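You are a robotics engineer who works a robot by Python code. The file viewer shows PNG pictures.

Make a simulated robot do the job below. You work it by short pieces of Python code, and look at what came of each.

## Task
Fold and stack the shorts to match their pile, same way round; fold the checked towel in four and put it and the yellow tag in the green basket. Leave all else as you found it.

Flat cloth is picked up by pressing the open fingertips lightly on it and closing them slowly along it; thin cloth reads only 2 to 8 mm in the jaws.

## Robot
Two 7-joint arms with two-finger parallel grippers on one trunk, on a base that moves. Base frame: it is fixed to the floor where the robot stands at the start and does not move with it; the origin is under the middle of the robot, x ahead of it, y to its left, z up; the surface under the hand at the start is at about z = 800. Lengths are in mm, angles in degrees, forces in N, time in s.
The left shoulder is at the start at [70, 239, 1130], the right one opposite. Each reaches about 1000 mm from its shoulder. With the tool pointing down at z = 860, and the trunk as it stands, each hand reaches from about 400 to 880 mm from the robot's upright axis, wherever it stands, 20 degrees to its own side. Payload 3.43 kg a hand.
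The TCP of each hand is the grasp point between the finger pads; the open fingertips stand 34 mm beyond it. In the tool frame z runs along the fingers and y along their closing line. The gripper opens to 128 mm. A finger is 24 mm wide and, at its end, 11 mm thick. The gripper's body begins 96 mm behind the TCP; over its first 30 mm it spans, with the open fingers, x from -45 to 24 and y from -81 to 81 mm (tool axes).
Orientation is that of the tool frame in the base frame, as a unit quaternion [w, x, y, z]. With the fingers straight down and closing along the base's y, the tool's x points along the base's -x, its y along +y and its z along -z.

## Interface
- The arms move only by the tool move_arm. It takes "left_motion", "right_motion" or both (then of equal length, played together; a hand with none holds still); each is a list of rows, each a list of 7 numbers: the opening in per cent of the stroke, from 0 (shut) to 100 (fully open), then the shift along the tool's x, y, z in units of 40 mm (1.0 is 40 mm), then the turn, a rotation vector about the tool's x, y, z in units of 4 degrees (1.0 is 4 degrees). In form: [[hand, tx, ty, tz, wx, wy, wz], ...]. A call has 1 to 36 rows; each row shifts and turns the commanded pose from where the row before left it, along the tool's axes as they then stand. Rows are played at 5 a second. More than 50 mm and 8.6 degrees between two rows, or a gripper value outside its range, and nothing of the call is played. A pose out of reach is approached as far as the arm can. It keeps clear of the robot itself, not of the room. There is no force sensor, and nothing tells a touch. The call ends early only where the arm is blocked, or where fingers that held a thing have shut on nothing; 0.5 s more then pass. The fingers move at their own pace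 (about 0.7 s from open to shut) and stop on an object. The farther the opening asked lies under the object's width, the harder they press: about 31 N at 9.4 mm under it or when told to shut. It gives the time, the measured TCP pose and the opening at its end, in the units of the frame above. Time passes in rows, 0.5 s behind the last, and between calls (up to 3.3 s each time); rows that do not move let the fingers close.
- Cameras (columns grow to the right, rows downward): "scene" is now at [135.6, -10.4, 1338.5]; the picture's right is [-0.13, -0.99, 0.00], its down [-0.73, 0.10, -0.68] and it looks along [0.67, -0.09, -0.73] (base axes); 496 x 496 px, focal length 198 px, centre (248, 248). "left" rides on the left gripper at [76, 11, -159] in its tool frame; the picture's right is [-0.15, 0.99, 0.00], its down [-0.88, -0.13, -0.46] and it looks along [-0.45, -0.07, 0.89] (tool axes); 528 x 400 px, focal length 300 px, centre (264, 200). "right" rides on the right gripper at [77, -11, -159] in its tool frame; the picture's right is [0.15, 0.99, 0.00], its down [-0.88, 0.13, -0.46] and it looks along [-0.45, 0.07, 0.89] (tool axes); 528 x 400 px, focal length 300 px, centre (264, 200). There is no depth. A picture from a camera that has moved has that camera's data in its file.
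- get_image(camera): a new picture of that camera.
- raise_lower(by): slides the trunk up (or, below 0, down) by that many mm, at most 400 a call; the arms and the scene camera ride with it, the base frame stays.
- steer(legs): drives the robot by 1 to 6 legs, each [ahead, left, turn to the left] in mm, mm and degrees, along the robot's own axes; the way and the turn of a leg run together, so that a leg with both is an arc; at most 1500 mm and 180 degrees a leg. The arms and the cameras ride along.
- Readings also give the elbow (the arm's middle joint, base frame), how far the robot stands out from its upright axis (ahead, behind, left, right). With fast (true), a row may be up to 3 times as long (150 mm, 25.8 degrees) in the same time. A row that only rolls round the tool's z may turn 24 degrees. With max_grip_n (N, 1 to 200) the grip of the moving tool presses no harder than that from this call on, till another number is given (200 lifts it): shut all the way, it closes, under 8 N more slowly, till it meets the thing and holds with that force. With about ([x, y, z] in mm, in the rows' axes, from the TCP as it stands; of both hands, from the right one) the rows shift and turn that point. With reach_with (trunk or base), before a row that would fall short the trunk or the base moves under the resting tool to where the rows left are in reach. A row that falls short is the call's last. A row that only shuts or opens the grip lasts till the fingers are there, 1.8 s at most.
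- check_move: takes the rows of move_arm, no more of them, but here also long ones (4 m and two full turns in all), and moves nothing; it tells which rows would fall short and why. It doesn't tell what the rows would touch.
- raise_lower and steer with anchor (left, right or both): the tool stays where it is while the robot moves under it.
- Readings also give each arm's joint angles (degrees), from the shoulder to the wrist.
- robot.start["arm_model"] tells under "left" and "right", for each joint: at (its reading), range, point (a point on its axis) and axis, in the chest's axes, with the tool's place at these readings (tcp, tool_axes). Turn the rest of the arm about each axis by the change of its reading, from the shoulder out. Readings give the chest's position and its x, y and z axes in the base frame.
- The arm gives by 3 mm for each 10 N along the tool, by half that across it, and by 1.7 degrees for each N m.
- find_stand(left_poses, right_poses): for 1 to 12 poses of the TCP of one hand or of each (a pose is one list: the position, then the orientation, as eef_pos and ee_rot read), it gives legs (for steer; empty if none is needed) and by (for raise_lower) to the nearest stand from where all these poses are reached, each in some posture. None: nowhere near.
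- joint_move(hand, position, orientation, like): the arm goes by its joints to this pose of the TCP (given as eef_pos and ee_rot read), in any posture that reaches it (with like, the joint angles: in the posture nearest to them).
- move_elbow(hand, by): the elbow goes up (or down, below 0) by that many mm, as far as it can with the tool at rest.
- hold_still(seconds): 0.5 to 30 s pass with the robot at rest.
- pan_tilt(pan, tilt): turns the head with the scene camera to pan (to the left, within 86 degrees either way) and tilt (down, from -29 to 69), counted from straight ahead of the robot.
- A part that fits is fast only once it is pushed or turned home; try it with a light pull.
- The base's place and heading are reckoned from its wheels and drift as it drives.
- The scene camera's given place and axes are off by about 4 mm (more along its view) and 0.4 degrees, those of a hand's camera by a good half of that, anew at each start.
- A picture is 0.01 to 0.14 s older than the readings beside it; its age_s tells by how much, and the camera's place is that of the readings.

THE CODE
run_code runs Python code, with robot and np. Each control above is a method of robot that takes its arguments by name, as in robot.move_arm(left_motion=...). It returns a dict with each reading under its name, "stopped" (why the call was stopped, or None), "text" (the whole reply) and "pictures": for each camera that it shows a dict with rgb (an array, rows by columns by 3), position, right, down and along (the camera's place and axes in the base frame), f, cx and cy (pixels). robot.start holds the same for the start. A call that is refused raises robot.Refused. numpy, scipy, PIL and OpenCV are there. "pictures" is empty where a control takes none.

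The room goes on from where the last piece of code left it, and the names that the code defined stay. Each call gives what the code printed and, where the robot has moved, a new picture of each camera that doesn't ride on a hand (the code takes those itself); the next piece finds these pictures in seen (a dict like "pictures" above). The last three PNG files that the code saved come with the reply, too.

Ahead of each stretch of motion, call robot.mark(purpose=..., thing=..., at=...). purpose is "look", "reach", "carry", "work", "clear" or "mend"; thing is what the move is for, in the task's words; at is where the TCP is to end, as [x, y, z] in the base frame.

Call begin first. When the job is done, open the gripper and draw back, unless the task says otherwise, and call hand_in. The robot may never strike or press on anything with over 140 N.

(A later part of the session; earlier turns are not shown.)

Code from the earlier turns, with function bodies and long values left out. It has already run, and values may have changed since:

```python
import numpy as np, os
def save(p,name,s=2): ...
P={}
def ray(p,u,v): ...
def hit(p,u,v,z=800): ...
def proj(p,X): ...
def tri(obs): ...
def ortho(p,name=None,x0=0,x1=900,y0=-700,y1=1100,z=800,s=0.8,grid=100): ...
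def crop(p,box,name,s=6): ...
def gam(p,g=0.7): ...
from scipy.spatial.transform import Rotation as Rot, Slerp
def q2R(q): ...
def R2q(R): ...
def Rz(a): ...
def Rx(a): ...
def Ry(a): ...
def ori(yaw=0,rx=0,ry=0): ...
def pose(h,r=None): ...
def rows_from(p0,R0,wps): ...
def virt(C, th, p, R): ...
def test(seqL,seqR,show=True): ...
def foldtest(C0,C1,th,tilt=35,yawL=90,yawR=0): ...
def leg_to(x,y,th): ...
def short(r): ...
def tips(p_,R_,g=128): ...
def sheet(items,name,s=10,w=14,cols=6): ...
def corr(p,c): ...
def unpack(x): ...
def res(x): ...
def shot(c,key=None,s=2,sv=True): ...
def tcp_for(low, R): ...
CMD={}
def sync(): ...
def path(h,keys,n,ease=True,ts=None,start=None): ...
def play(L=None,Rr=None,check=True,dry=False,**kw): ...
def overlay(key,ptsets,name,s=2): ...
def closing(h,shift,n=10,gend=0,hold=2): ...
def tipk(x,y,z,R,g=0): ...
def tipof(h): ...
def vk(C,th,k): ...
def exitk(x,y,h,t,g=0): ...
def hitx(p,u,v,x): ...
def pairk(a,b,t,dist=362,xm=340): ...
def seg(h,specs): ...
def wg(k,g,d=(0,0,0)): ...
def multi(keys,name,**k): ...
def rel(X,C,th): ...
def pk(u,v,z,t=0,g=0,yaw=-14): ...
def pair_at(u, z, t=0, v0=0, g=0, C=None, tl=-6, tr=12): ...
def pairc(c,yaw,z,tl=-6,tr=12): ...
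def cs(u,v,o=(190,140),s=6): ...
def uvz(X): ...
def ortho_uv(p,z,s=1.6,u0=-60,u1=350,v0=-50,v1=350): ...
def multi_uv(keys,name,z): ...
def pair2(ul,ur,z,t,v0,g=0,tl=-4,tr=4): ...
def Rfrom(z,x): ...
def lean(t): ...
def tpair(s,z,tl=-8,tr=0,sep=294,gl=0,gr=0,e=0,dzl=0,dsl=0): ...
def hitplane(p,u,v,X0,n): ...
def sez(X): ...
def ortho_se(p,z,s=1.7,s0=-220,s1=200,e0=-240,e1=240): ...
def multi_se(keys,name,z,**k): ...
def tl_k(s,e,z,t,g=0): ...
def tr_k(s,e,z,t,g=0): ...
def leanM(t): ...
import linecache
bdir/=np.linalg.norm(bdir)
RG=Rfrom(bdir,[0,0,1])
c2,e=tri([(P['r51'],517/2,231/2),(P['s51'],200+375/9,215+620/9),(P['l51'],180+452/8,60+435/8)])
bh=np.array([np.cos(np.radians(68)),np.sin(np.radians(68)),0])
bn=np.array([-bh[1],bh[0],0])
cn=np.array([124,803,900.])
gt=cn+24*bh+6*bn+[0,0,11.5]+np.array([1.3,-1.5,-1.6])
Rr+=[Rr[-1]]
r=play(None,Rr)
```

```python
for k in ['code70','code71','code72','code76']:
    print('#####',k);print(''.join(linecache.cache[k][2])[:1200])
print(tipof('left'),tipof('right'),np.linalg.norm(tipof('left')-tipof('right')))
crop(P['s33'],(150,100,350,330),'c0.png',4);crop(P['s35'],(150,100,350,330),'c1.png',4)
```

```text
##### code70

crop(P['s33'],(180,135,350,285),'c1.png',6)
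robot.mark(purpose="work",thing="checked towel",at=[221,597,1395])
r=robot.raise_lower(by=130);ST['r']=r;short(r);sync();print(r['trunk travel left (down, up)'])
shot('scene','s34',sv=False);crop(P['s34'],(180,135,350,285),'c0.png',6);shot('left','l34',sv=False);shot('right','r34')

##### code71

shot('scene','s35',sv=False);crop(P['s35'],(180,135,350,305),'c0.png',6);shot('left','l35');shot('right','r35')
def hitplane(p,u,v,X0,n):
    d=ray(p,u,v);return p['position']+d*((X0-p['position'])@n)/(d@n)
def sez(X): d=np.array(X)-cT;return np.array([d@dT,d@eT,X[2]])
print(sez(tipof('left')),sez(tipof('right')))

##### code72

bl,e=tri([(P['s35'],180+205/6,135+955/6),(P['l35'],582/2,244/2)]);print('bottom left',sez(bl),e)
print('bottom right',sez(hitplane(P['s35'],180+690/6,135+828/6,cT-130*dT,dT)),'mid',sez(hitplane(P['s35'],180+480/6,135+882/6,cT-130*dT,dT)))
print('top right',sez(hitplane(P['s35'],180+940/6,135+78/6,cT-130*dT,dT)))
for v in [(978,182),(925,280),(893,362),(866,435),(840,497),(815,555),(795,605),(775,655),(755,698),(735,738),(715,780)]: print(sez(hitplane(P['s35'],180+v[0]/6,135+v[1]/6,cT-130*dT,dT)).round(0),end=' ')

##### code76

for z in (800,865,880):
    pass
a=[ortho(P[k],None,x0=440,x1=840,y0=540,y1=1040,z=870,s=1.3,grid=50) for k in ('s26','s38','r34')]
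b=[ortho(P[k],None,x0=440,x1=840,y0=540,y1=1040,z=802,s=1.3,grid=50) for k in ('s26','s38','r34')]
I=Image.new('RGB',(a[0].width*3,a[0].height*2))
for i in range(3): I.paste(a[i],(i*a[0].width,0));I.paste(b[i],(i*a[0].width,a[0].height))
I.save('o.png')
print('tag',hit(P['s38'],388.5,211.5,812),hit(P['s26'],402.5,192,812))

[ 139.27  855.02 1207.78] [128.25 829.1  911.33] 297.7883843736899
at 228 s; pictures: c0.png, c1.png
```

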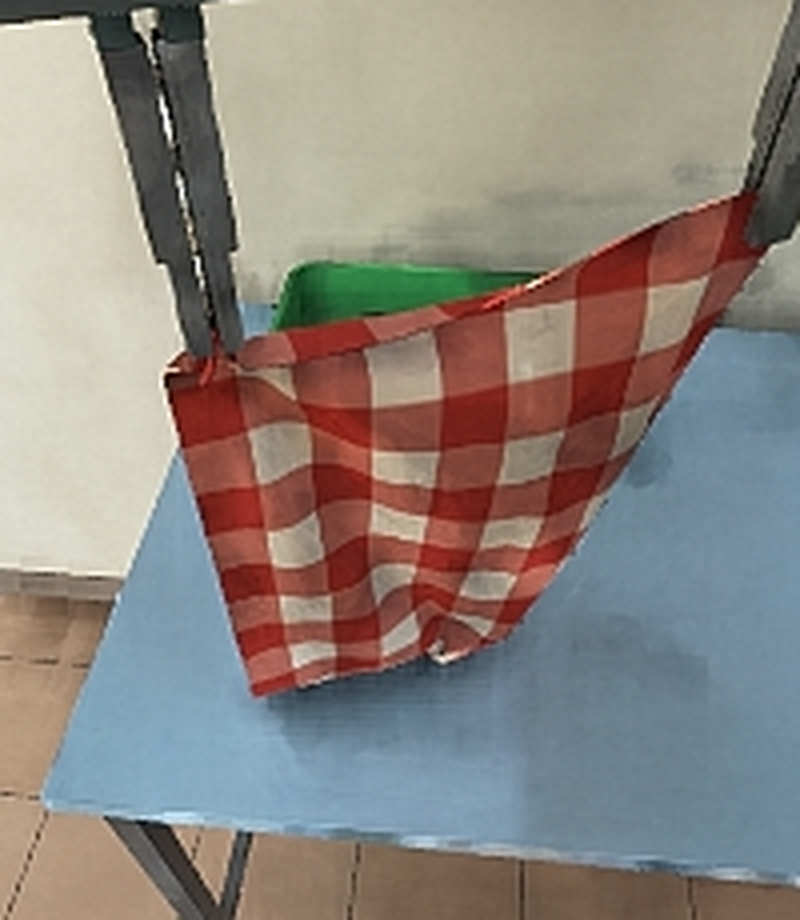

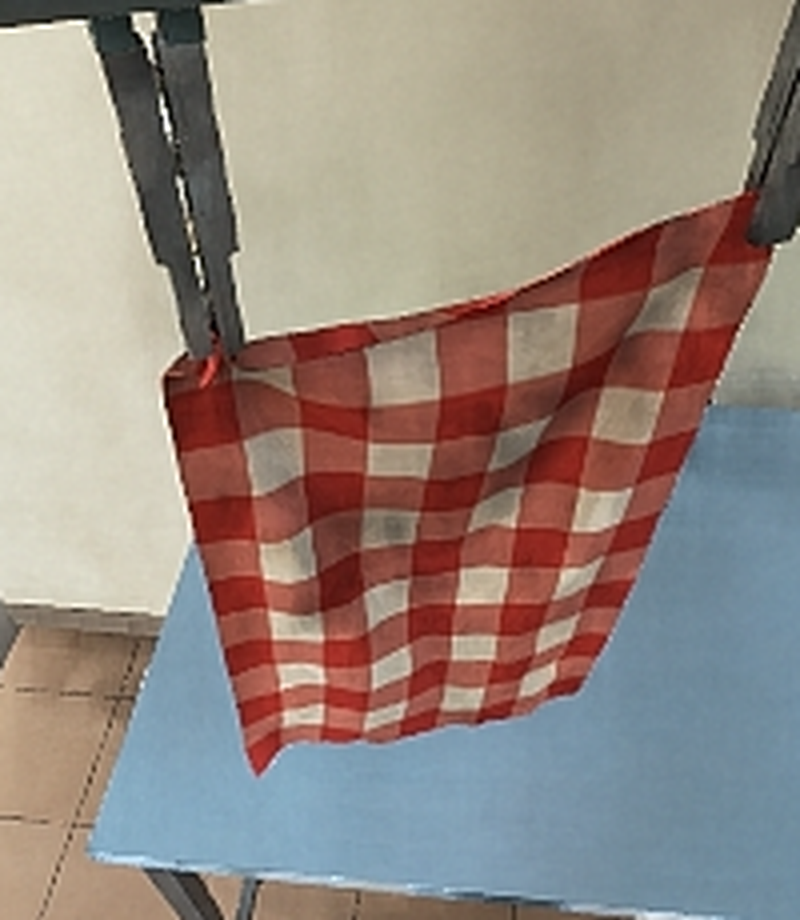

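```python
al=20;dT=Rz(al).apply([1,0,0]);eT=Rz(al).apply([0,1,0]);cT=np.array([280,795,0.])
eL,eR=tpair(-160,1318,sep=296,dsl=-14)
tl0,tr0=tipof('left'),tipof('right');tl1=eL[0]+eL[1].apply([0,0,34]);tr1=eR[0]+eR[1].apply([0,0,34]);print(tl1,tr1)
d0=tr0-tl0;d1=tr1-tl1;ax=np.cross(d0,d1);ang=np.arctan2(np.linalg.norm(ax),d0@d1);ax/=np.linalg.norm(ax)
SL=Slerp([0,1],Rot.concatenate([CMD['left'][1],eL[1]]));SR=Slerp([0,1],Rot.concatenate([CMD['right'][1],eR[1]]))
n=24;L=[];Rr=[]
for i in range(1,n+1):
    s=i/n;s=0.25*s+0.75*(3*s*s-2*s**3);s=min(s,1)
    a=tl0+(tl1-tl0)*s;d=Rot.from_rotvec(ax*ang*s).apply(d0/np.linalg.norm(d0))*(np.linalg.norm(d0)*(1-s)+np.linalg.norm(d1)*s-12*np.sin(np.pi*s))
    L.append(tipk(*a,SL(s)));Rr.append(tipk(*(a+d),SR(s)))
robot.mark(purpose="mend",thing="checked towel",at=Rr[-1][0].tolist())
r=play(L,Rr)
if r:
    print(r['right_joint angles'],r['left_joint angles'],r['chest position'])
    shot('scene','s53');shot('left','l53');shot('right','r53')
```

```text
[  72.37  856.71 1318.  ] [ 186.77  583.35 1318.  ]
left_motion 24 max step mm 7.3 deg 1.3
right_motion 24 max step mm 29.5 deg 5.1
stopped: None t 235.5
left [  76.1  858.6 1352.2] err [-0.72  0.27  0.53] rot err [-0.19 -0.11  0.11] gap 2.5 elbow [58.0, 1203.0, 1540.0]
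right [ 186.4  583.8 1353.3] err [-0.37  0.45  1.3 ] rot err [ 0.38  0.15 -0.05] gap 2.2 elbow [84.0, 272.0, 1497.0]
[108.6, 37.0, -80.0, 110.0, 111.8, -103.8, 148.1] [115.8, 35.1, -84.8, 121.4, 125.9, -92.8, 108.3] [-329.3, 736.6, 1376.5]
at 236 s; pictures: scene, s53.png, l53.png, r53.png
```

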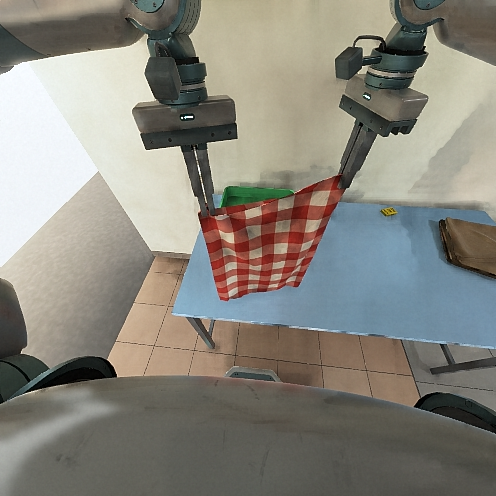

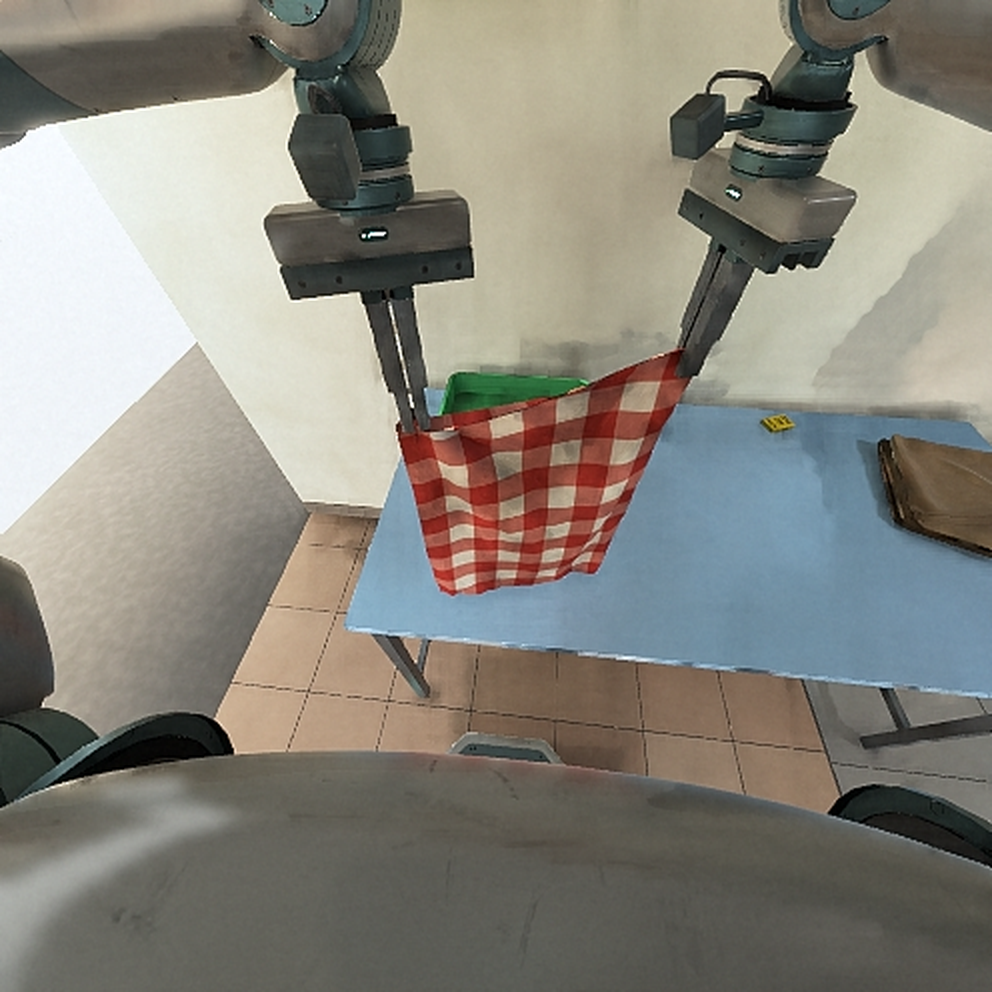

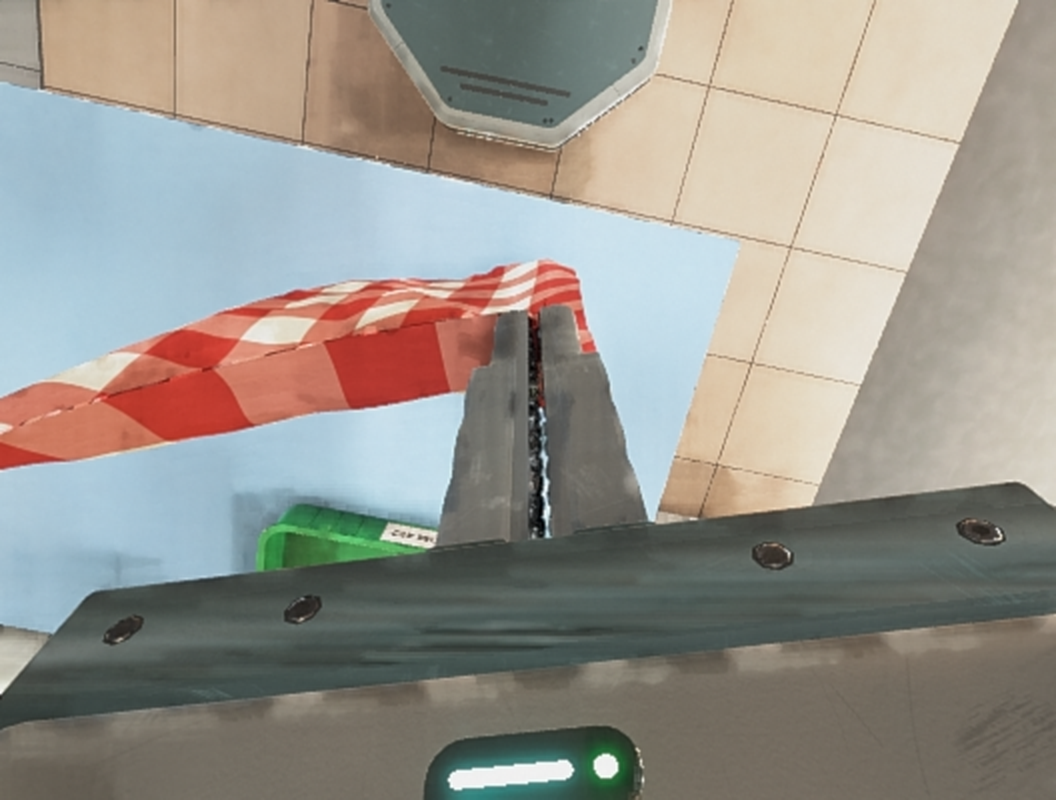

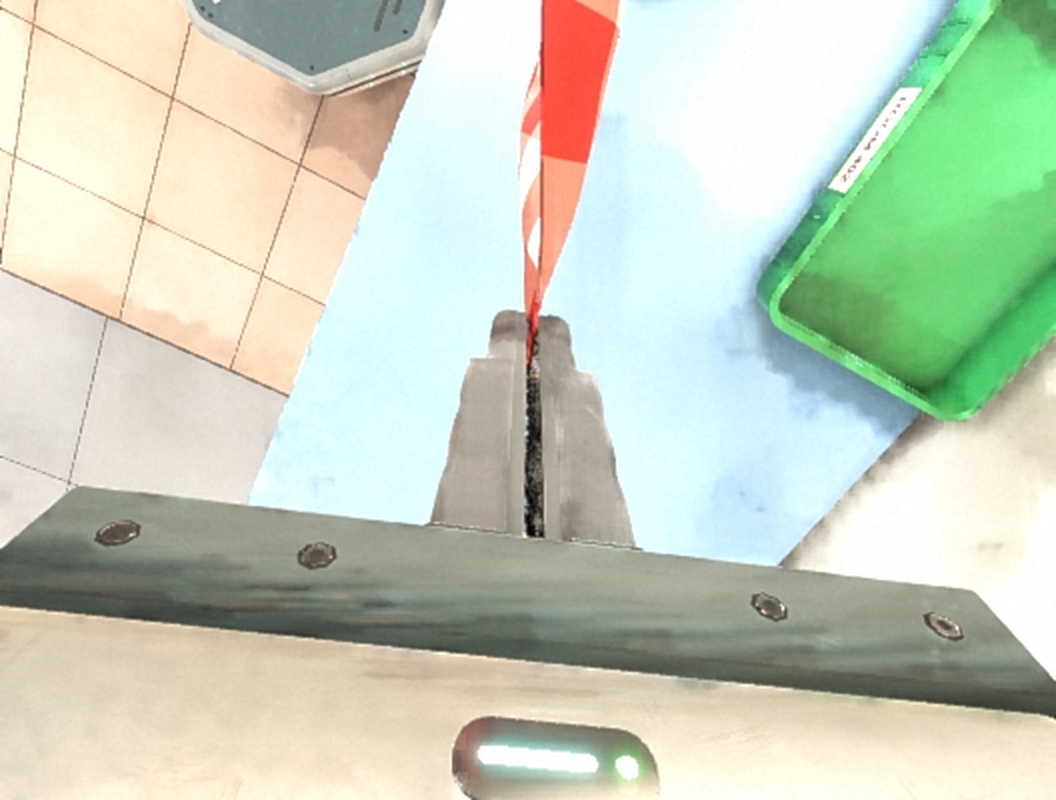

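```python
shot('scene','s54',sv=False);crop(P['s54'],(185,165,355,315),'c0.png',6);crop(P['s53'],(185,165,355,315),'c1.png',6)
for k in ('s53',):
    for uv in [(220.5,297),(227,298),(262,292),(299,286)]: print(sez(hitplane(P[k],*uv,cT-160*dT,dT)).round(0))
```

```text
[-160.  152.  900.]
[-160.  130.  879.]
[-160.   -8.  860.]
[-160. -168.  834.]
at 238 s; pictures: c0.png, c1.png
```

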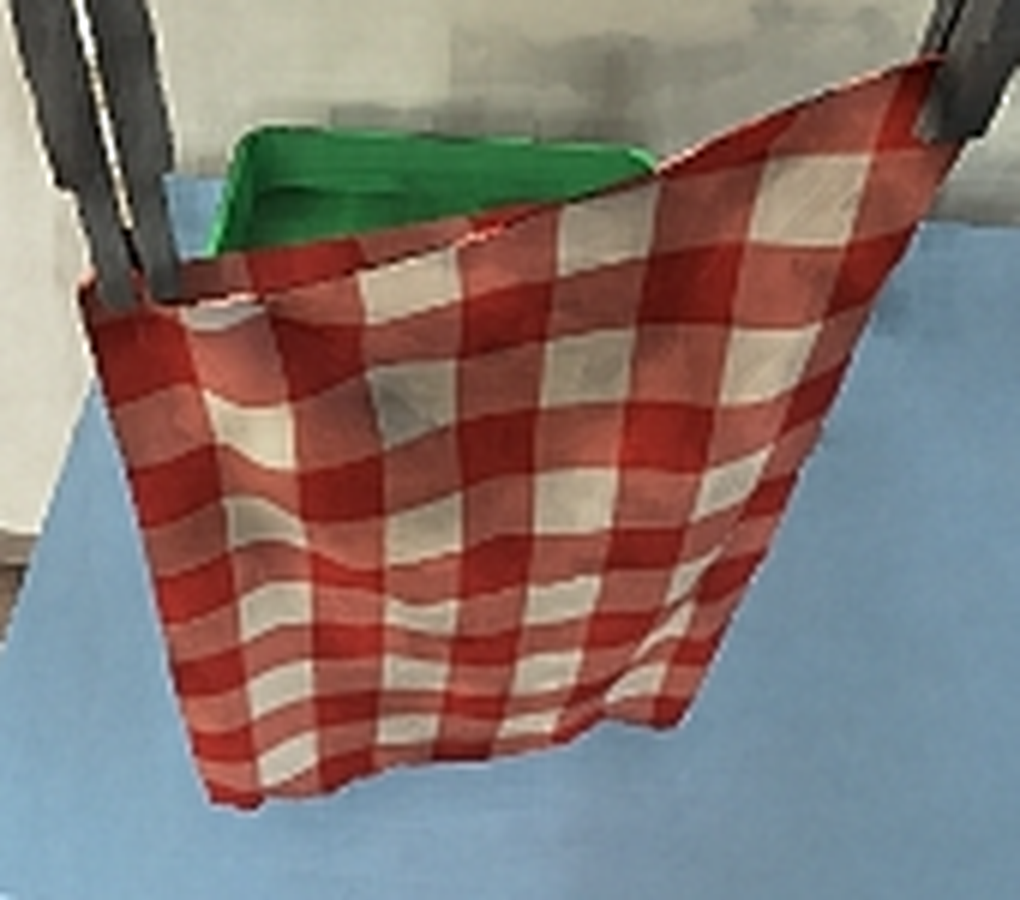

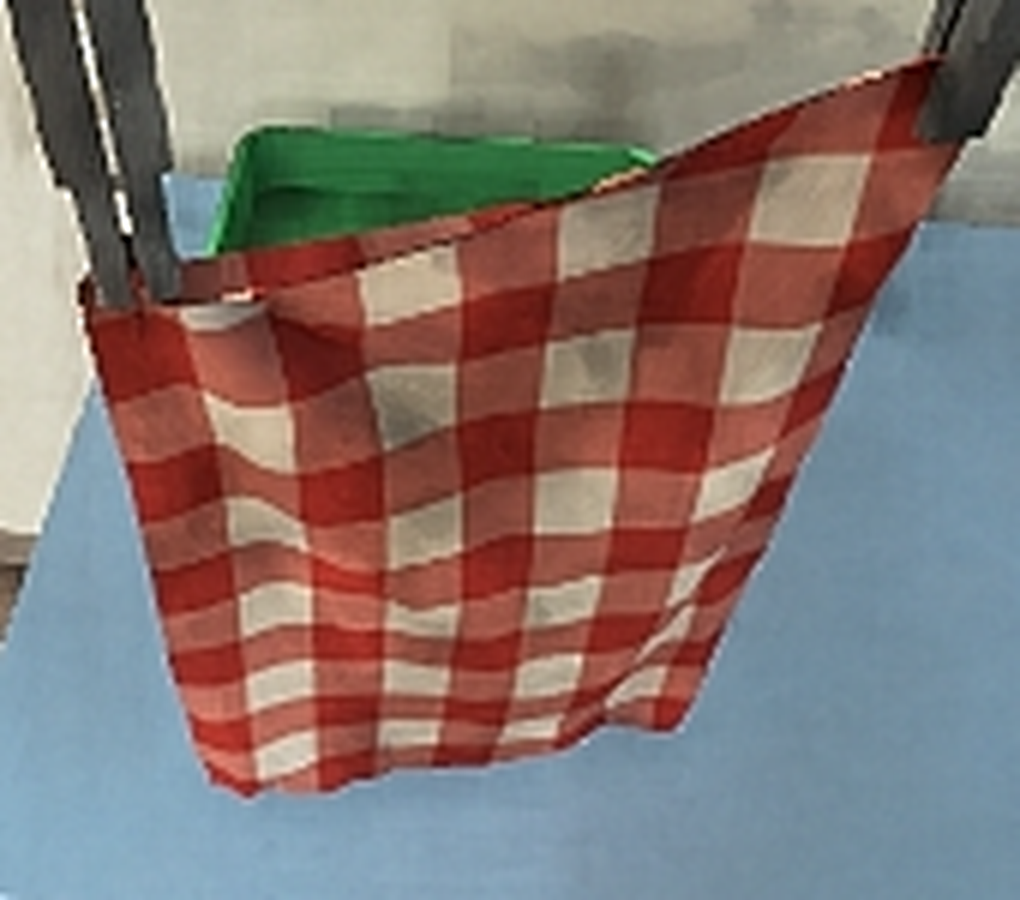

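```python
spec=[(-152,1280),(-85,1243),(25,1133),(133,1030)]
K=[tpair(s,z,-8,0,sep=296,dsl=-14) for s,z in spec];ts=np.cumsum([45,76,155,150])
L=path('left',[k[0] for k in K],25,ts=ts);Rr=path('right',[k[1] for k in K],25,ts=ts)
robot.mark(purpose="work",thing="checked towel",at=Rr[-1][0].tolist())
r=play(L,Rr)
if r:
    shot('scene','s55',sv=False);crop(P['s55'],(170,170,340,330),'c0.png',6);shot('left','l55');shot('right','r55',sv=False);multi_se(['s55','l55','r55'],'o.png',801.5,s=1.35)
```

```text
left_motion 25 max step mm 23.0 deg 0.0
right_motion 25 max step mm 23.0 deg 0.0
stopped: None t 243.9
left [ 351.3  958.7 1063.9] err [-0.85  0.16  0.23] rot err [-0.33 -0.02  0.12] gap 2.5 elbow [112.0, 1175.0, 1360.0]
right [ 462.   685.  1064.5] err [-0.1   1.44  0.5 ] rot err [ 0.38  0.15 -0.05] gap 2.2 elbow [167.0, 509.0, 1336.0]
at 244 s; pictures: scene, c0.png, l55.png, o.png
```

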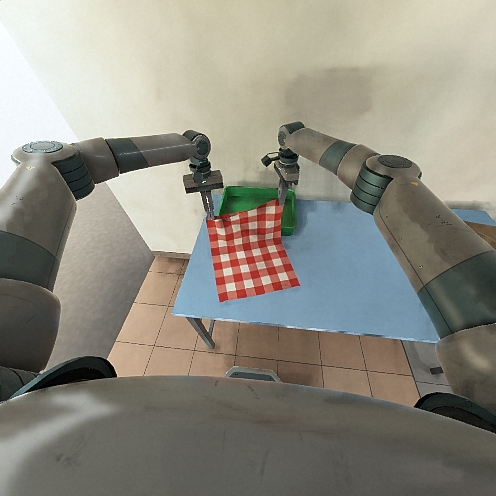

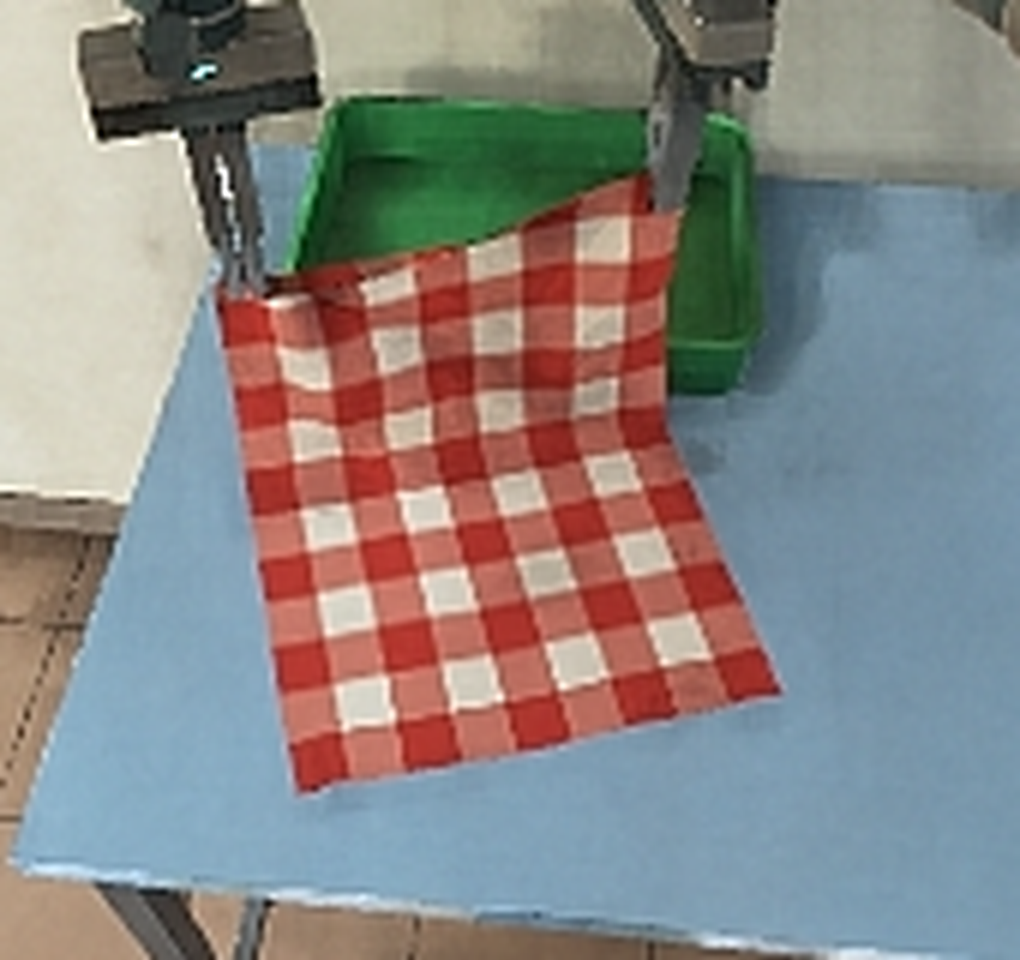

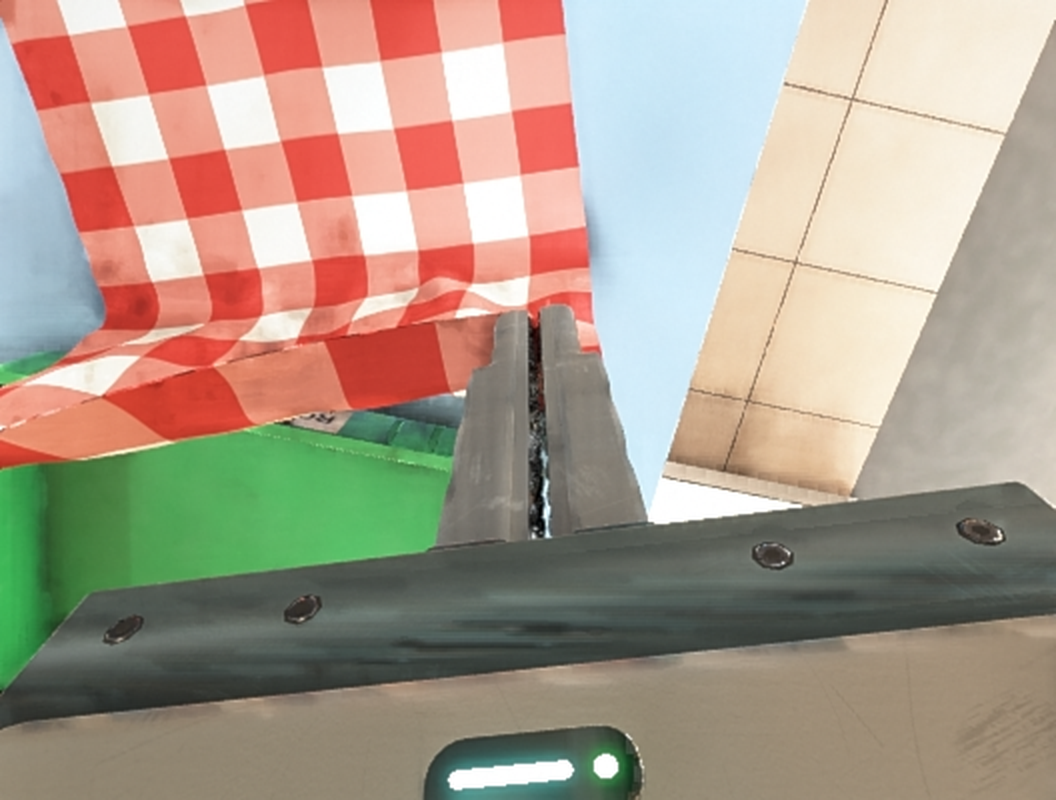

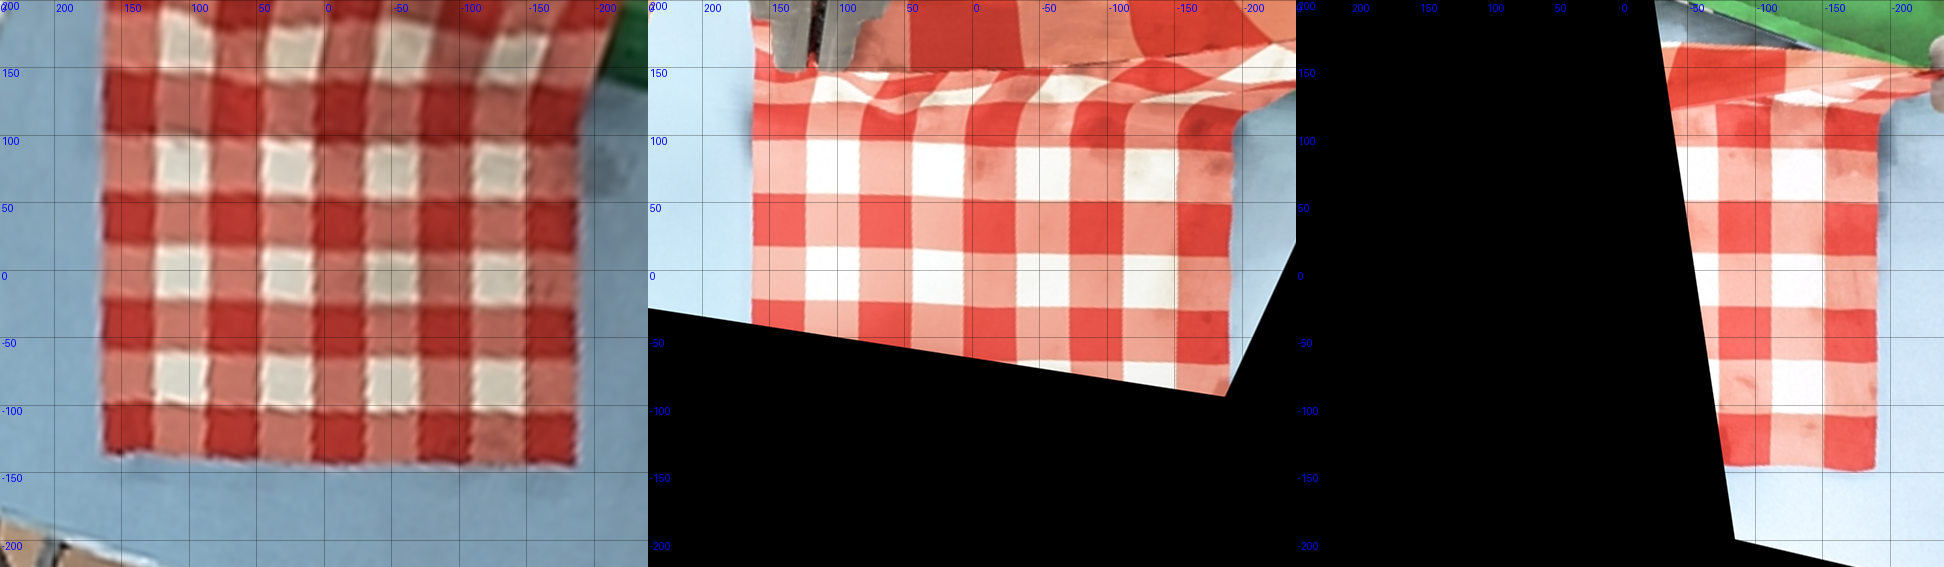

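```python
BL=cT-139*dT+162.5*eT;BR=cT-147*dT-190*eT
cT=(BL+BR)/2;eT=(BL-BR)/np.linalg.norm(BL-BR);dT=np.array([eT[1],-eT[0],0]);al=np.degrees(np.arctan2(dT[1],dT[0]));print(cT,al,np.linalg.norm(BL-BR))
print(sez(tipof('left')),sez(tipof('right')))
KL=[tl_k(243,134,1023,-8),tl_k(212,133,997,-5),tl_k(129,132.5,916,3),tl_k(36,132,828,10)]
KR=[tr_k(256,-161,1023,5),tr_k(223,-162,997,12),tr_k(140,-163.5,916,28),tr_k(48,-164.5,828,42)]
ts=np.cumsum([32,42,115,125])
L=path('left',KL,21,ts=ts);Rr=path('right',KR,21,ts=ts)
robot.mark(purpose="work",thing="checked towel",at=Rr[-1][0].tolist())
r=play(L,Rr)
if r:
    shot('scene','s56',sv=False);shot('left','l56');shot('right','r56');multi_se(['s56','l56','r56'],'o.png',802,s=1.35,s0=-80,s1=320)
```

```text
[150.33 733.17   0.  ] 18.699893434506226 352.59076845544314
[ 257.89  148.89 1030.24] [ 279.77 -145.31 1030.5 ]
left_motion 21 max step mm 20.8 deg 1.4
right_motion 21 max step mm 21.5 deg 2.8
stopped: None t 249.3
left [136.1 866.1 862.2] err [-0.41 -1.75  0.72] rot err [-0.51  0.15 -0.02] gap 2.5 elbow [88.0, 1166.0, 1229.0]
right [225.6 586.9 853.9] err [-1.38  1.45  0.63] rot err [-0.07 -0.03  0.11] gap 2.2 elbow [-66.0, 235.0, 1097.0]
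at 249 s; pictures: scene, l56.png, r56.png, o.png
```

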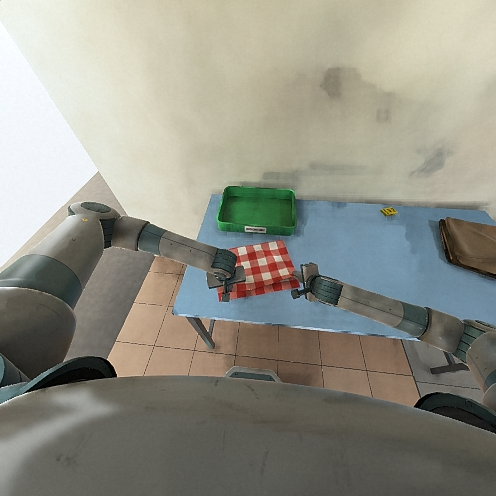

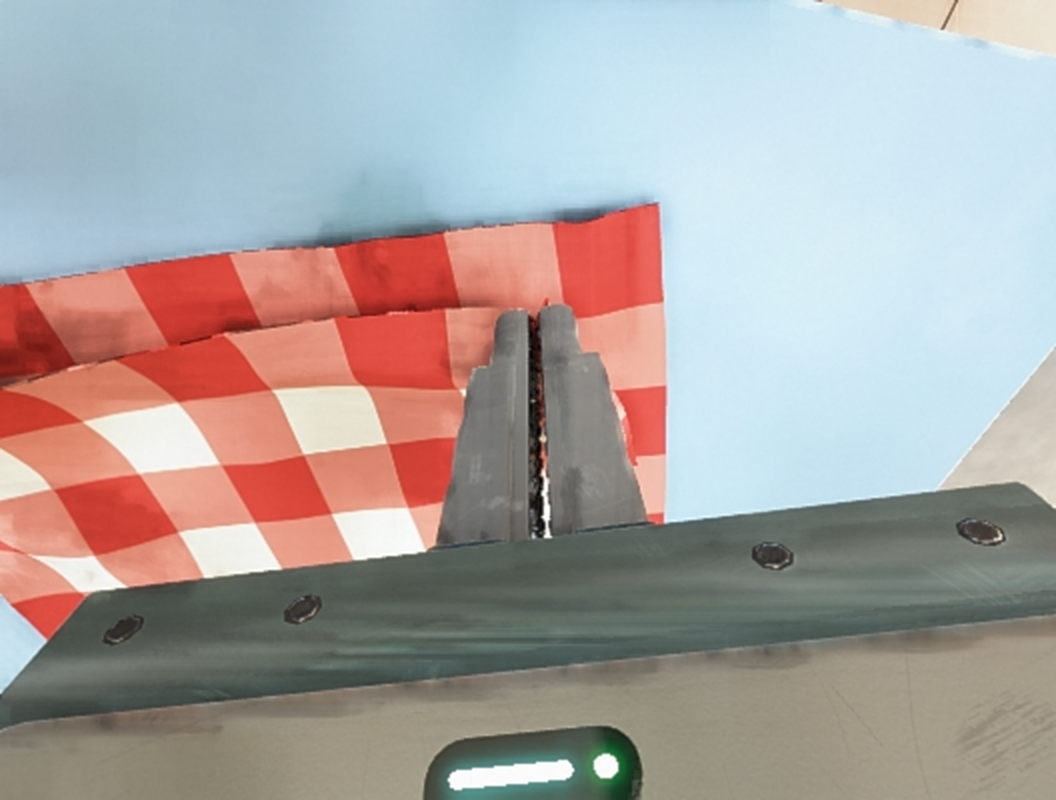

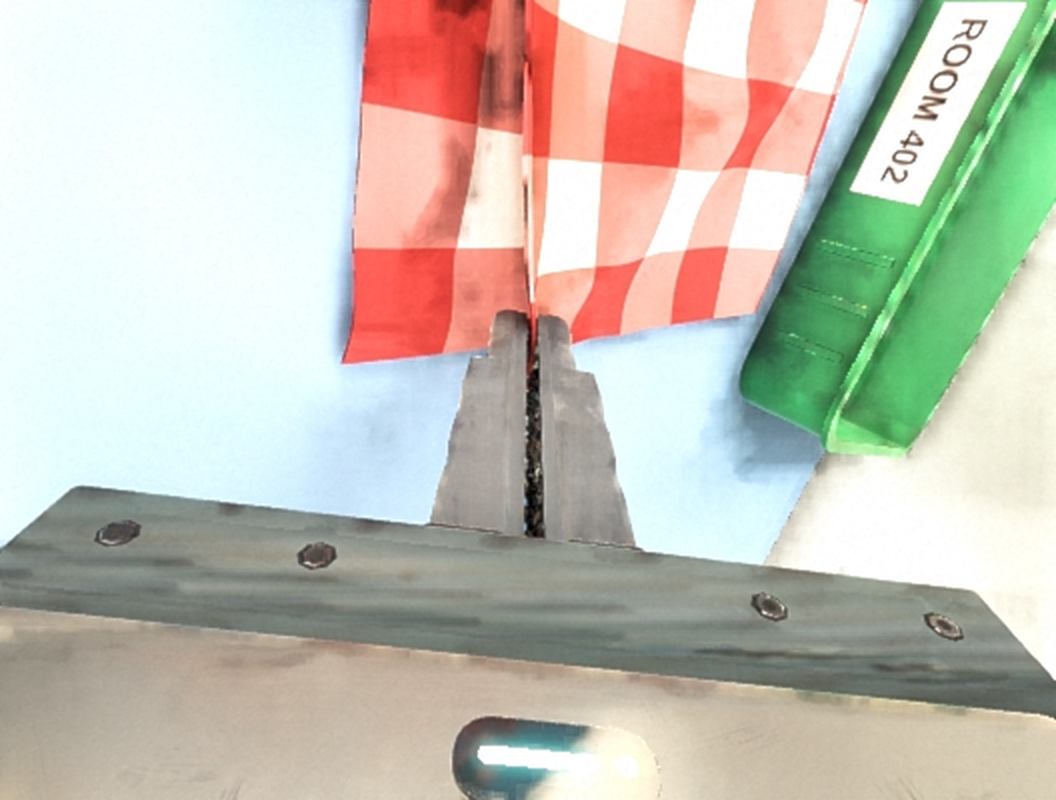

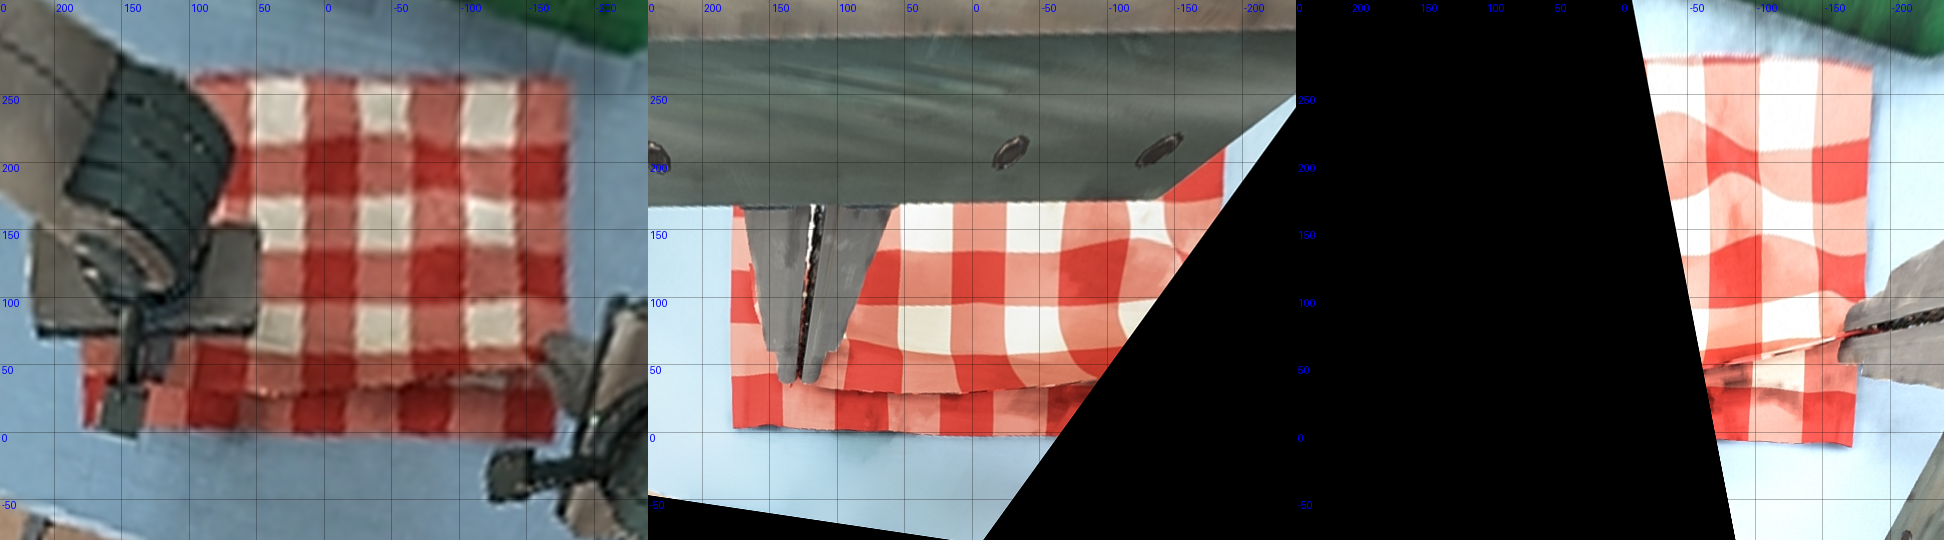

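```python
zl=800.8+11.5*np.sin(np.radians(10))
L=path('left',[tl_k(14,135.5,815,10),tl_k(11,136,zl,10)],6)
Rr=path('right',[tr_k(24,-162,820,44),tr_k(18,-162,815,45)],6)
n=8
L+=[tl_k(11,136+20*i/n,zl,10,42*i/n) for i in range(1,n+1)]
Rr+=[tr_k(18-0.2*i,-162,815,45,0) for i in range(1,5)]+[tr_k(17,-162,815+1.6*i,45,6*i) for i in range(1,5)]
L2=path('left',[tl_k(9,158,832,10,42),tl_k(70,140,885,4,56),tl_k(200,50,885,-3,56),tl_k(244,2,850,-4,56)],20,start=L[-1])
def trm(s,e,z,t,yw,g): X=cT+s*dT+e*eT;return tipk(X[0],X[1],z,lean(t)*ori(al+yw),g)
R2=path('right',[tr_k(-16,-162,838,42,26),trm(-20,-150,880,28,-68,50),trm(0,-70,880,12,-25,56),trm(12,2,850,6,0,56)],20,start=Rr[-1],ts=np.cumsum([55,100,190,115]))
print([round(np.linalg.norm(a[0]-b[0])) for a,b in zip(L2,R2)])
play(L+L2,Rr+R2,dry=True)
```

```text
[320, 321, 323, 323, 320, 316, 311, 305, 295, 282, 267, 254, 243, 236, 233, 231, 231, 233, 235, 238]
left_motion 34 max step mm 24.6 deg 1.5
right_motion 34 max step mm 16.0 deg 7.3
CHECK: every row is in reach
at 249 s; pictures: scene
```

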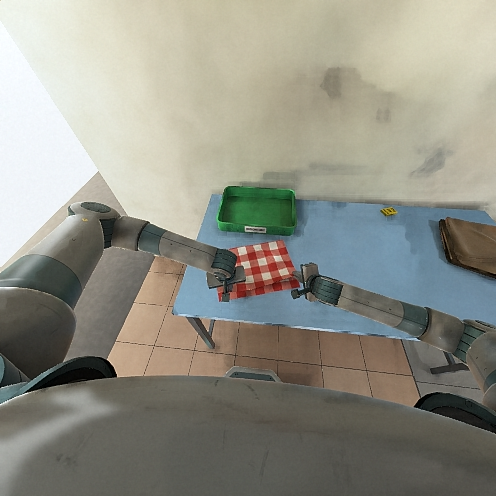

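```python
robot.mark(purpose="work",thing="checked towel",at=Rr[-1][0].tolist())
r=play(L,Rr)
shot('left','l57',sv=False);shot('right','r57',sv=False)
robot.mark(purpose="reach",thing="checked towel",at=R2[-1][0].tolist())
r=play(L2,R2)
shot('scene','s58',sv=False);shot('left','l58');shot('right','r58');multi_se(['s58','l58','r58'],'o.png',803,s=1.35,s0=-80,s1=320)
```

```text
left_motion 14 max step mm 8.1 deg 0.0
right_motion 14 max step mm 7.5 deg 0.7
stopped: None t 252.5
left [103.7 880.5 837.2] err [-1.44 -2.07  0.92] rot err [-0.48 -0.08  0.09] gap 42.0 elbow [73.0, 1178.0, 1211.0]
right [194.3 578.7 845.6] err [-1.3   1.24  0.16] rot err [ 0.34  0.23 -0.04] gap 24.4 elbow [-121.0, 229.0, 1073.0]
left_motion 20 max step mm 24.6 deg 1.5
right_motion 20 max step mm 16.0 deg 7.3
stopped: None t 257.1
left [382.3 812.3 884.5] err [-0.75 -1.75  0.58] rot err [-0.05  0.06 -0.15] gap 54.9 elbow [139.0, 1005.0, 1246.0]
right [157.  739.6 884.5] err [-0.69  1.83  0.69] rot err [ 0.28  0.12 -0.12] gap 56.6 elbow [95.0, 396.0, 1158.0]
at 257 s; pictures: scene, l58.png, r58.png, o.png
```

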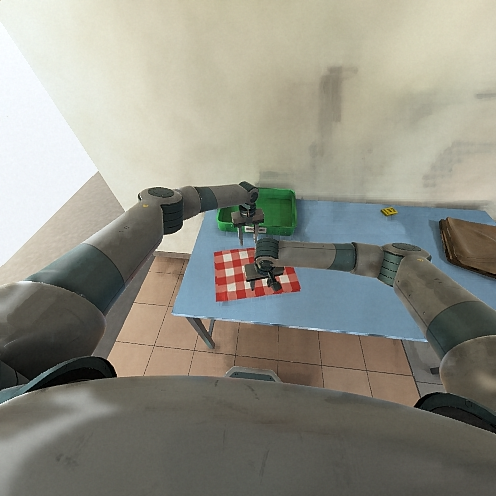

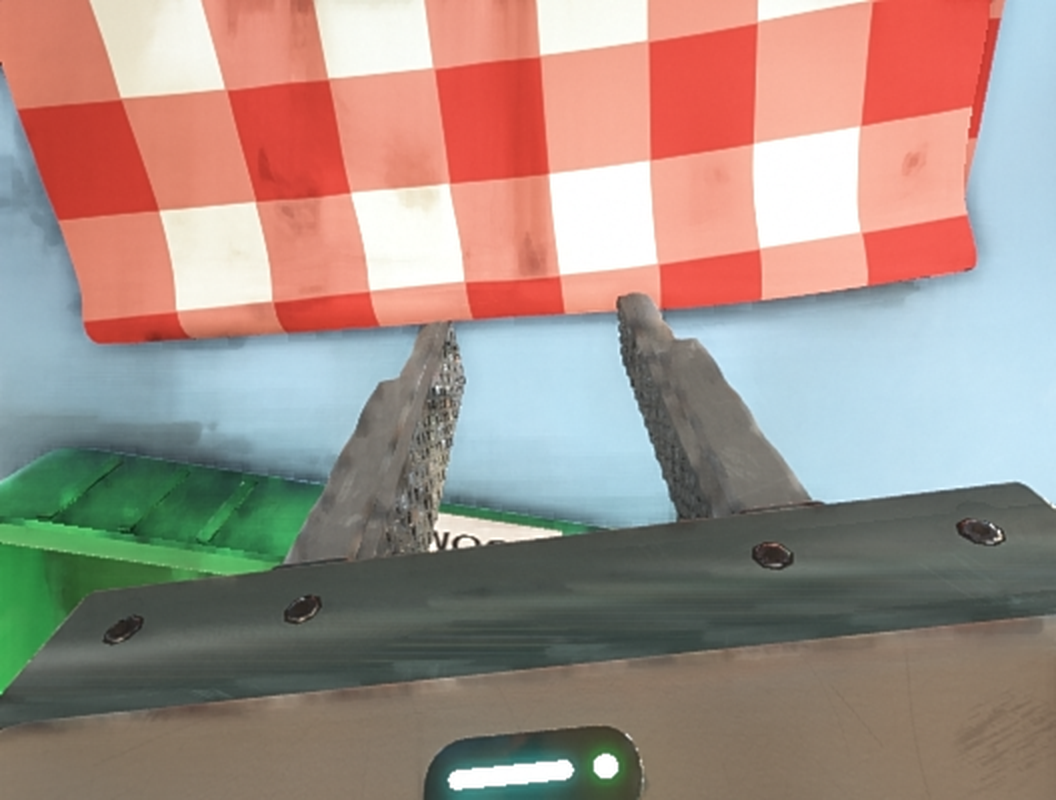

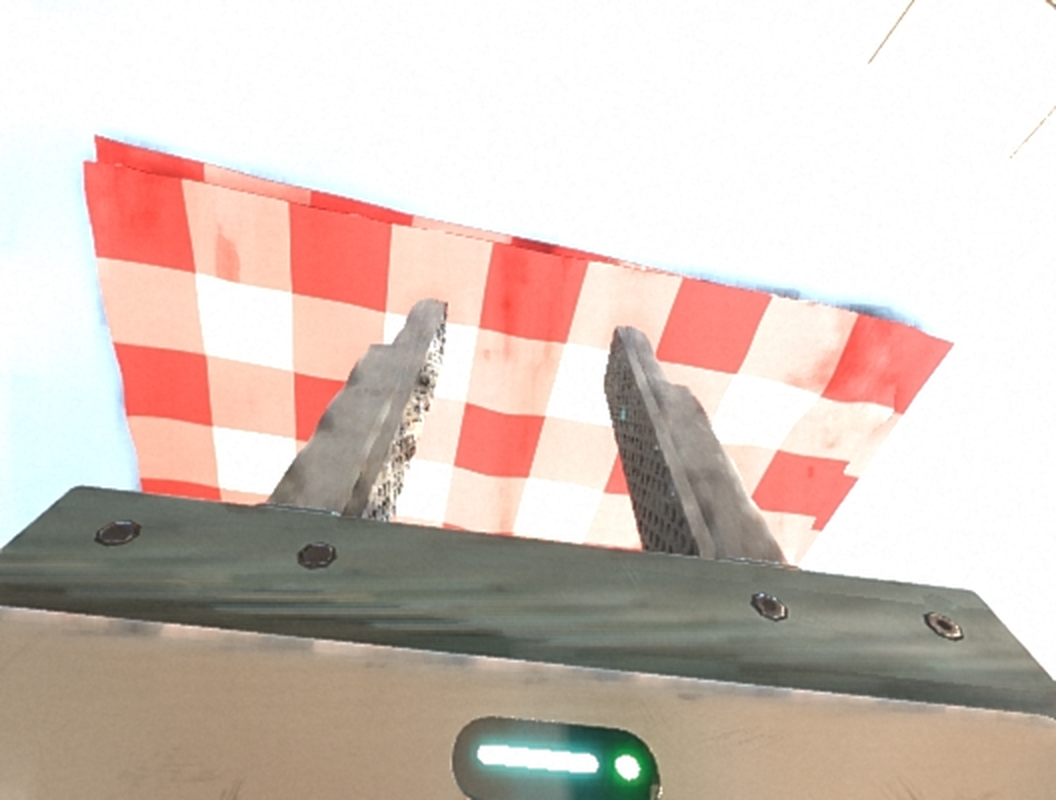

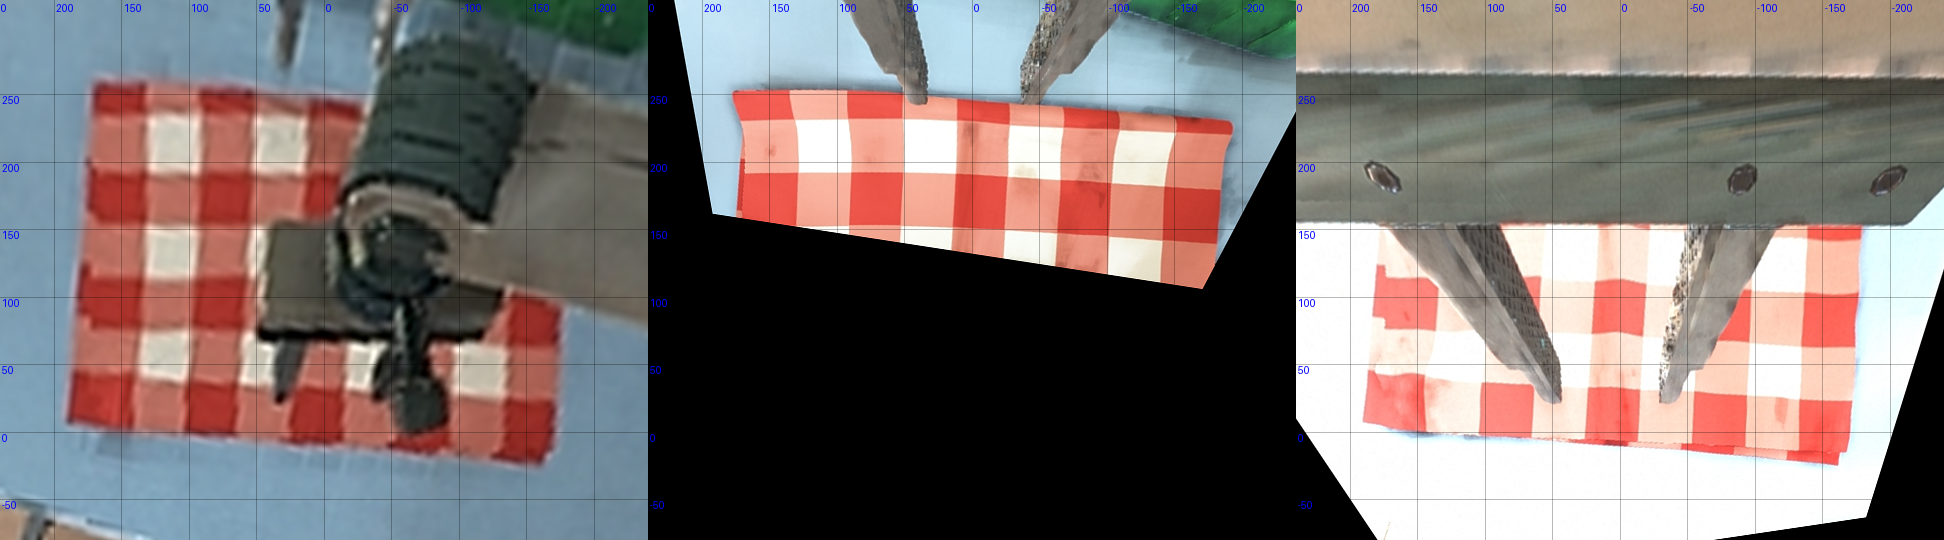

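```python
h=lambda k,u,v,z=803: hit(P[k],u/2,v/2,z)
Nt=(h('r58',493,243)+h('r58',587,262))/2;Nt2=(h('r58',483,323)+h('r58',566,342))/2
Ft=(h('l58',471,319,806)+h('l58',565,313,806))/2;Ft2=(h('l58',466,283,806)+h('l58',560,275,806))/2
print(sez(Nt),sez(Nt2),sez(Ft),sez(Ft2),sez((h('r58',513,238,801.5)+h('r58',612,259,801.5))/2))
N0=Nt.copy();F0=Ft.copy();N0[2]=F0[2]=0
dM=(F0-N0)/np.linalg.norm(F0-N0);am=np.degrees(np.arctan2(dM[1],dM[0]));eM=np.array([-dM[1],dM[0],0]);print(N0,F0,am,np.linalg.norm(F0-N0))
RL=leanM(-3)*ori(am);RR_=leanM(4)*ori(am)
gL0=tcp_for(F0-6*dM+[0,0,799.6],RL);gR0=tcp_for(N0+5*dM+[0,0,799.4],RR_)
gL=gL0+[0.75,1.75,-0.5];gR=gR0+[0.7,-1.8,-0.5]
overlay('l58',[tips(gL0+[0,0,3],RL,56)],'a.png');overlay('r58',[tips(gR0+[0,0,3],RR_,56)],'b.png')
```

```text
[ -5.42   6.42 803.  ] [ 30.86   5.39 803.  ] [244.35  -8.07 806.  ] [228.85  -7.68 806.  ] [ -7.89  15.23 801.5 ]
[143.14 737.52   0.  ] [384.37 803.87   0.  ] 15.379775979560813 250.19005628064963
at 257 s; pictures: a.png, b.png
```

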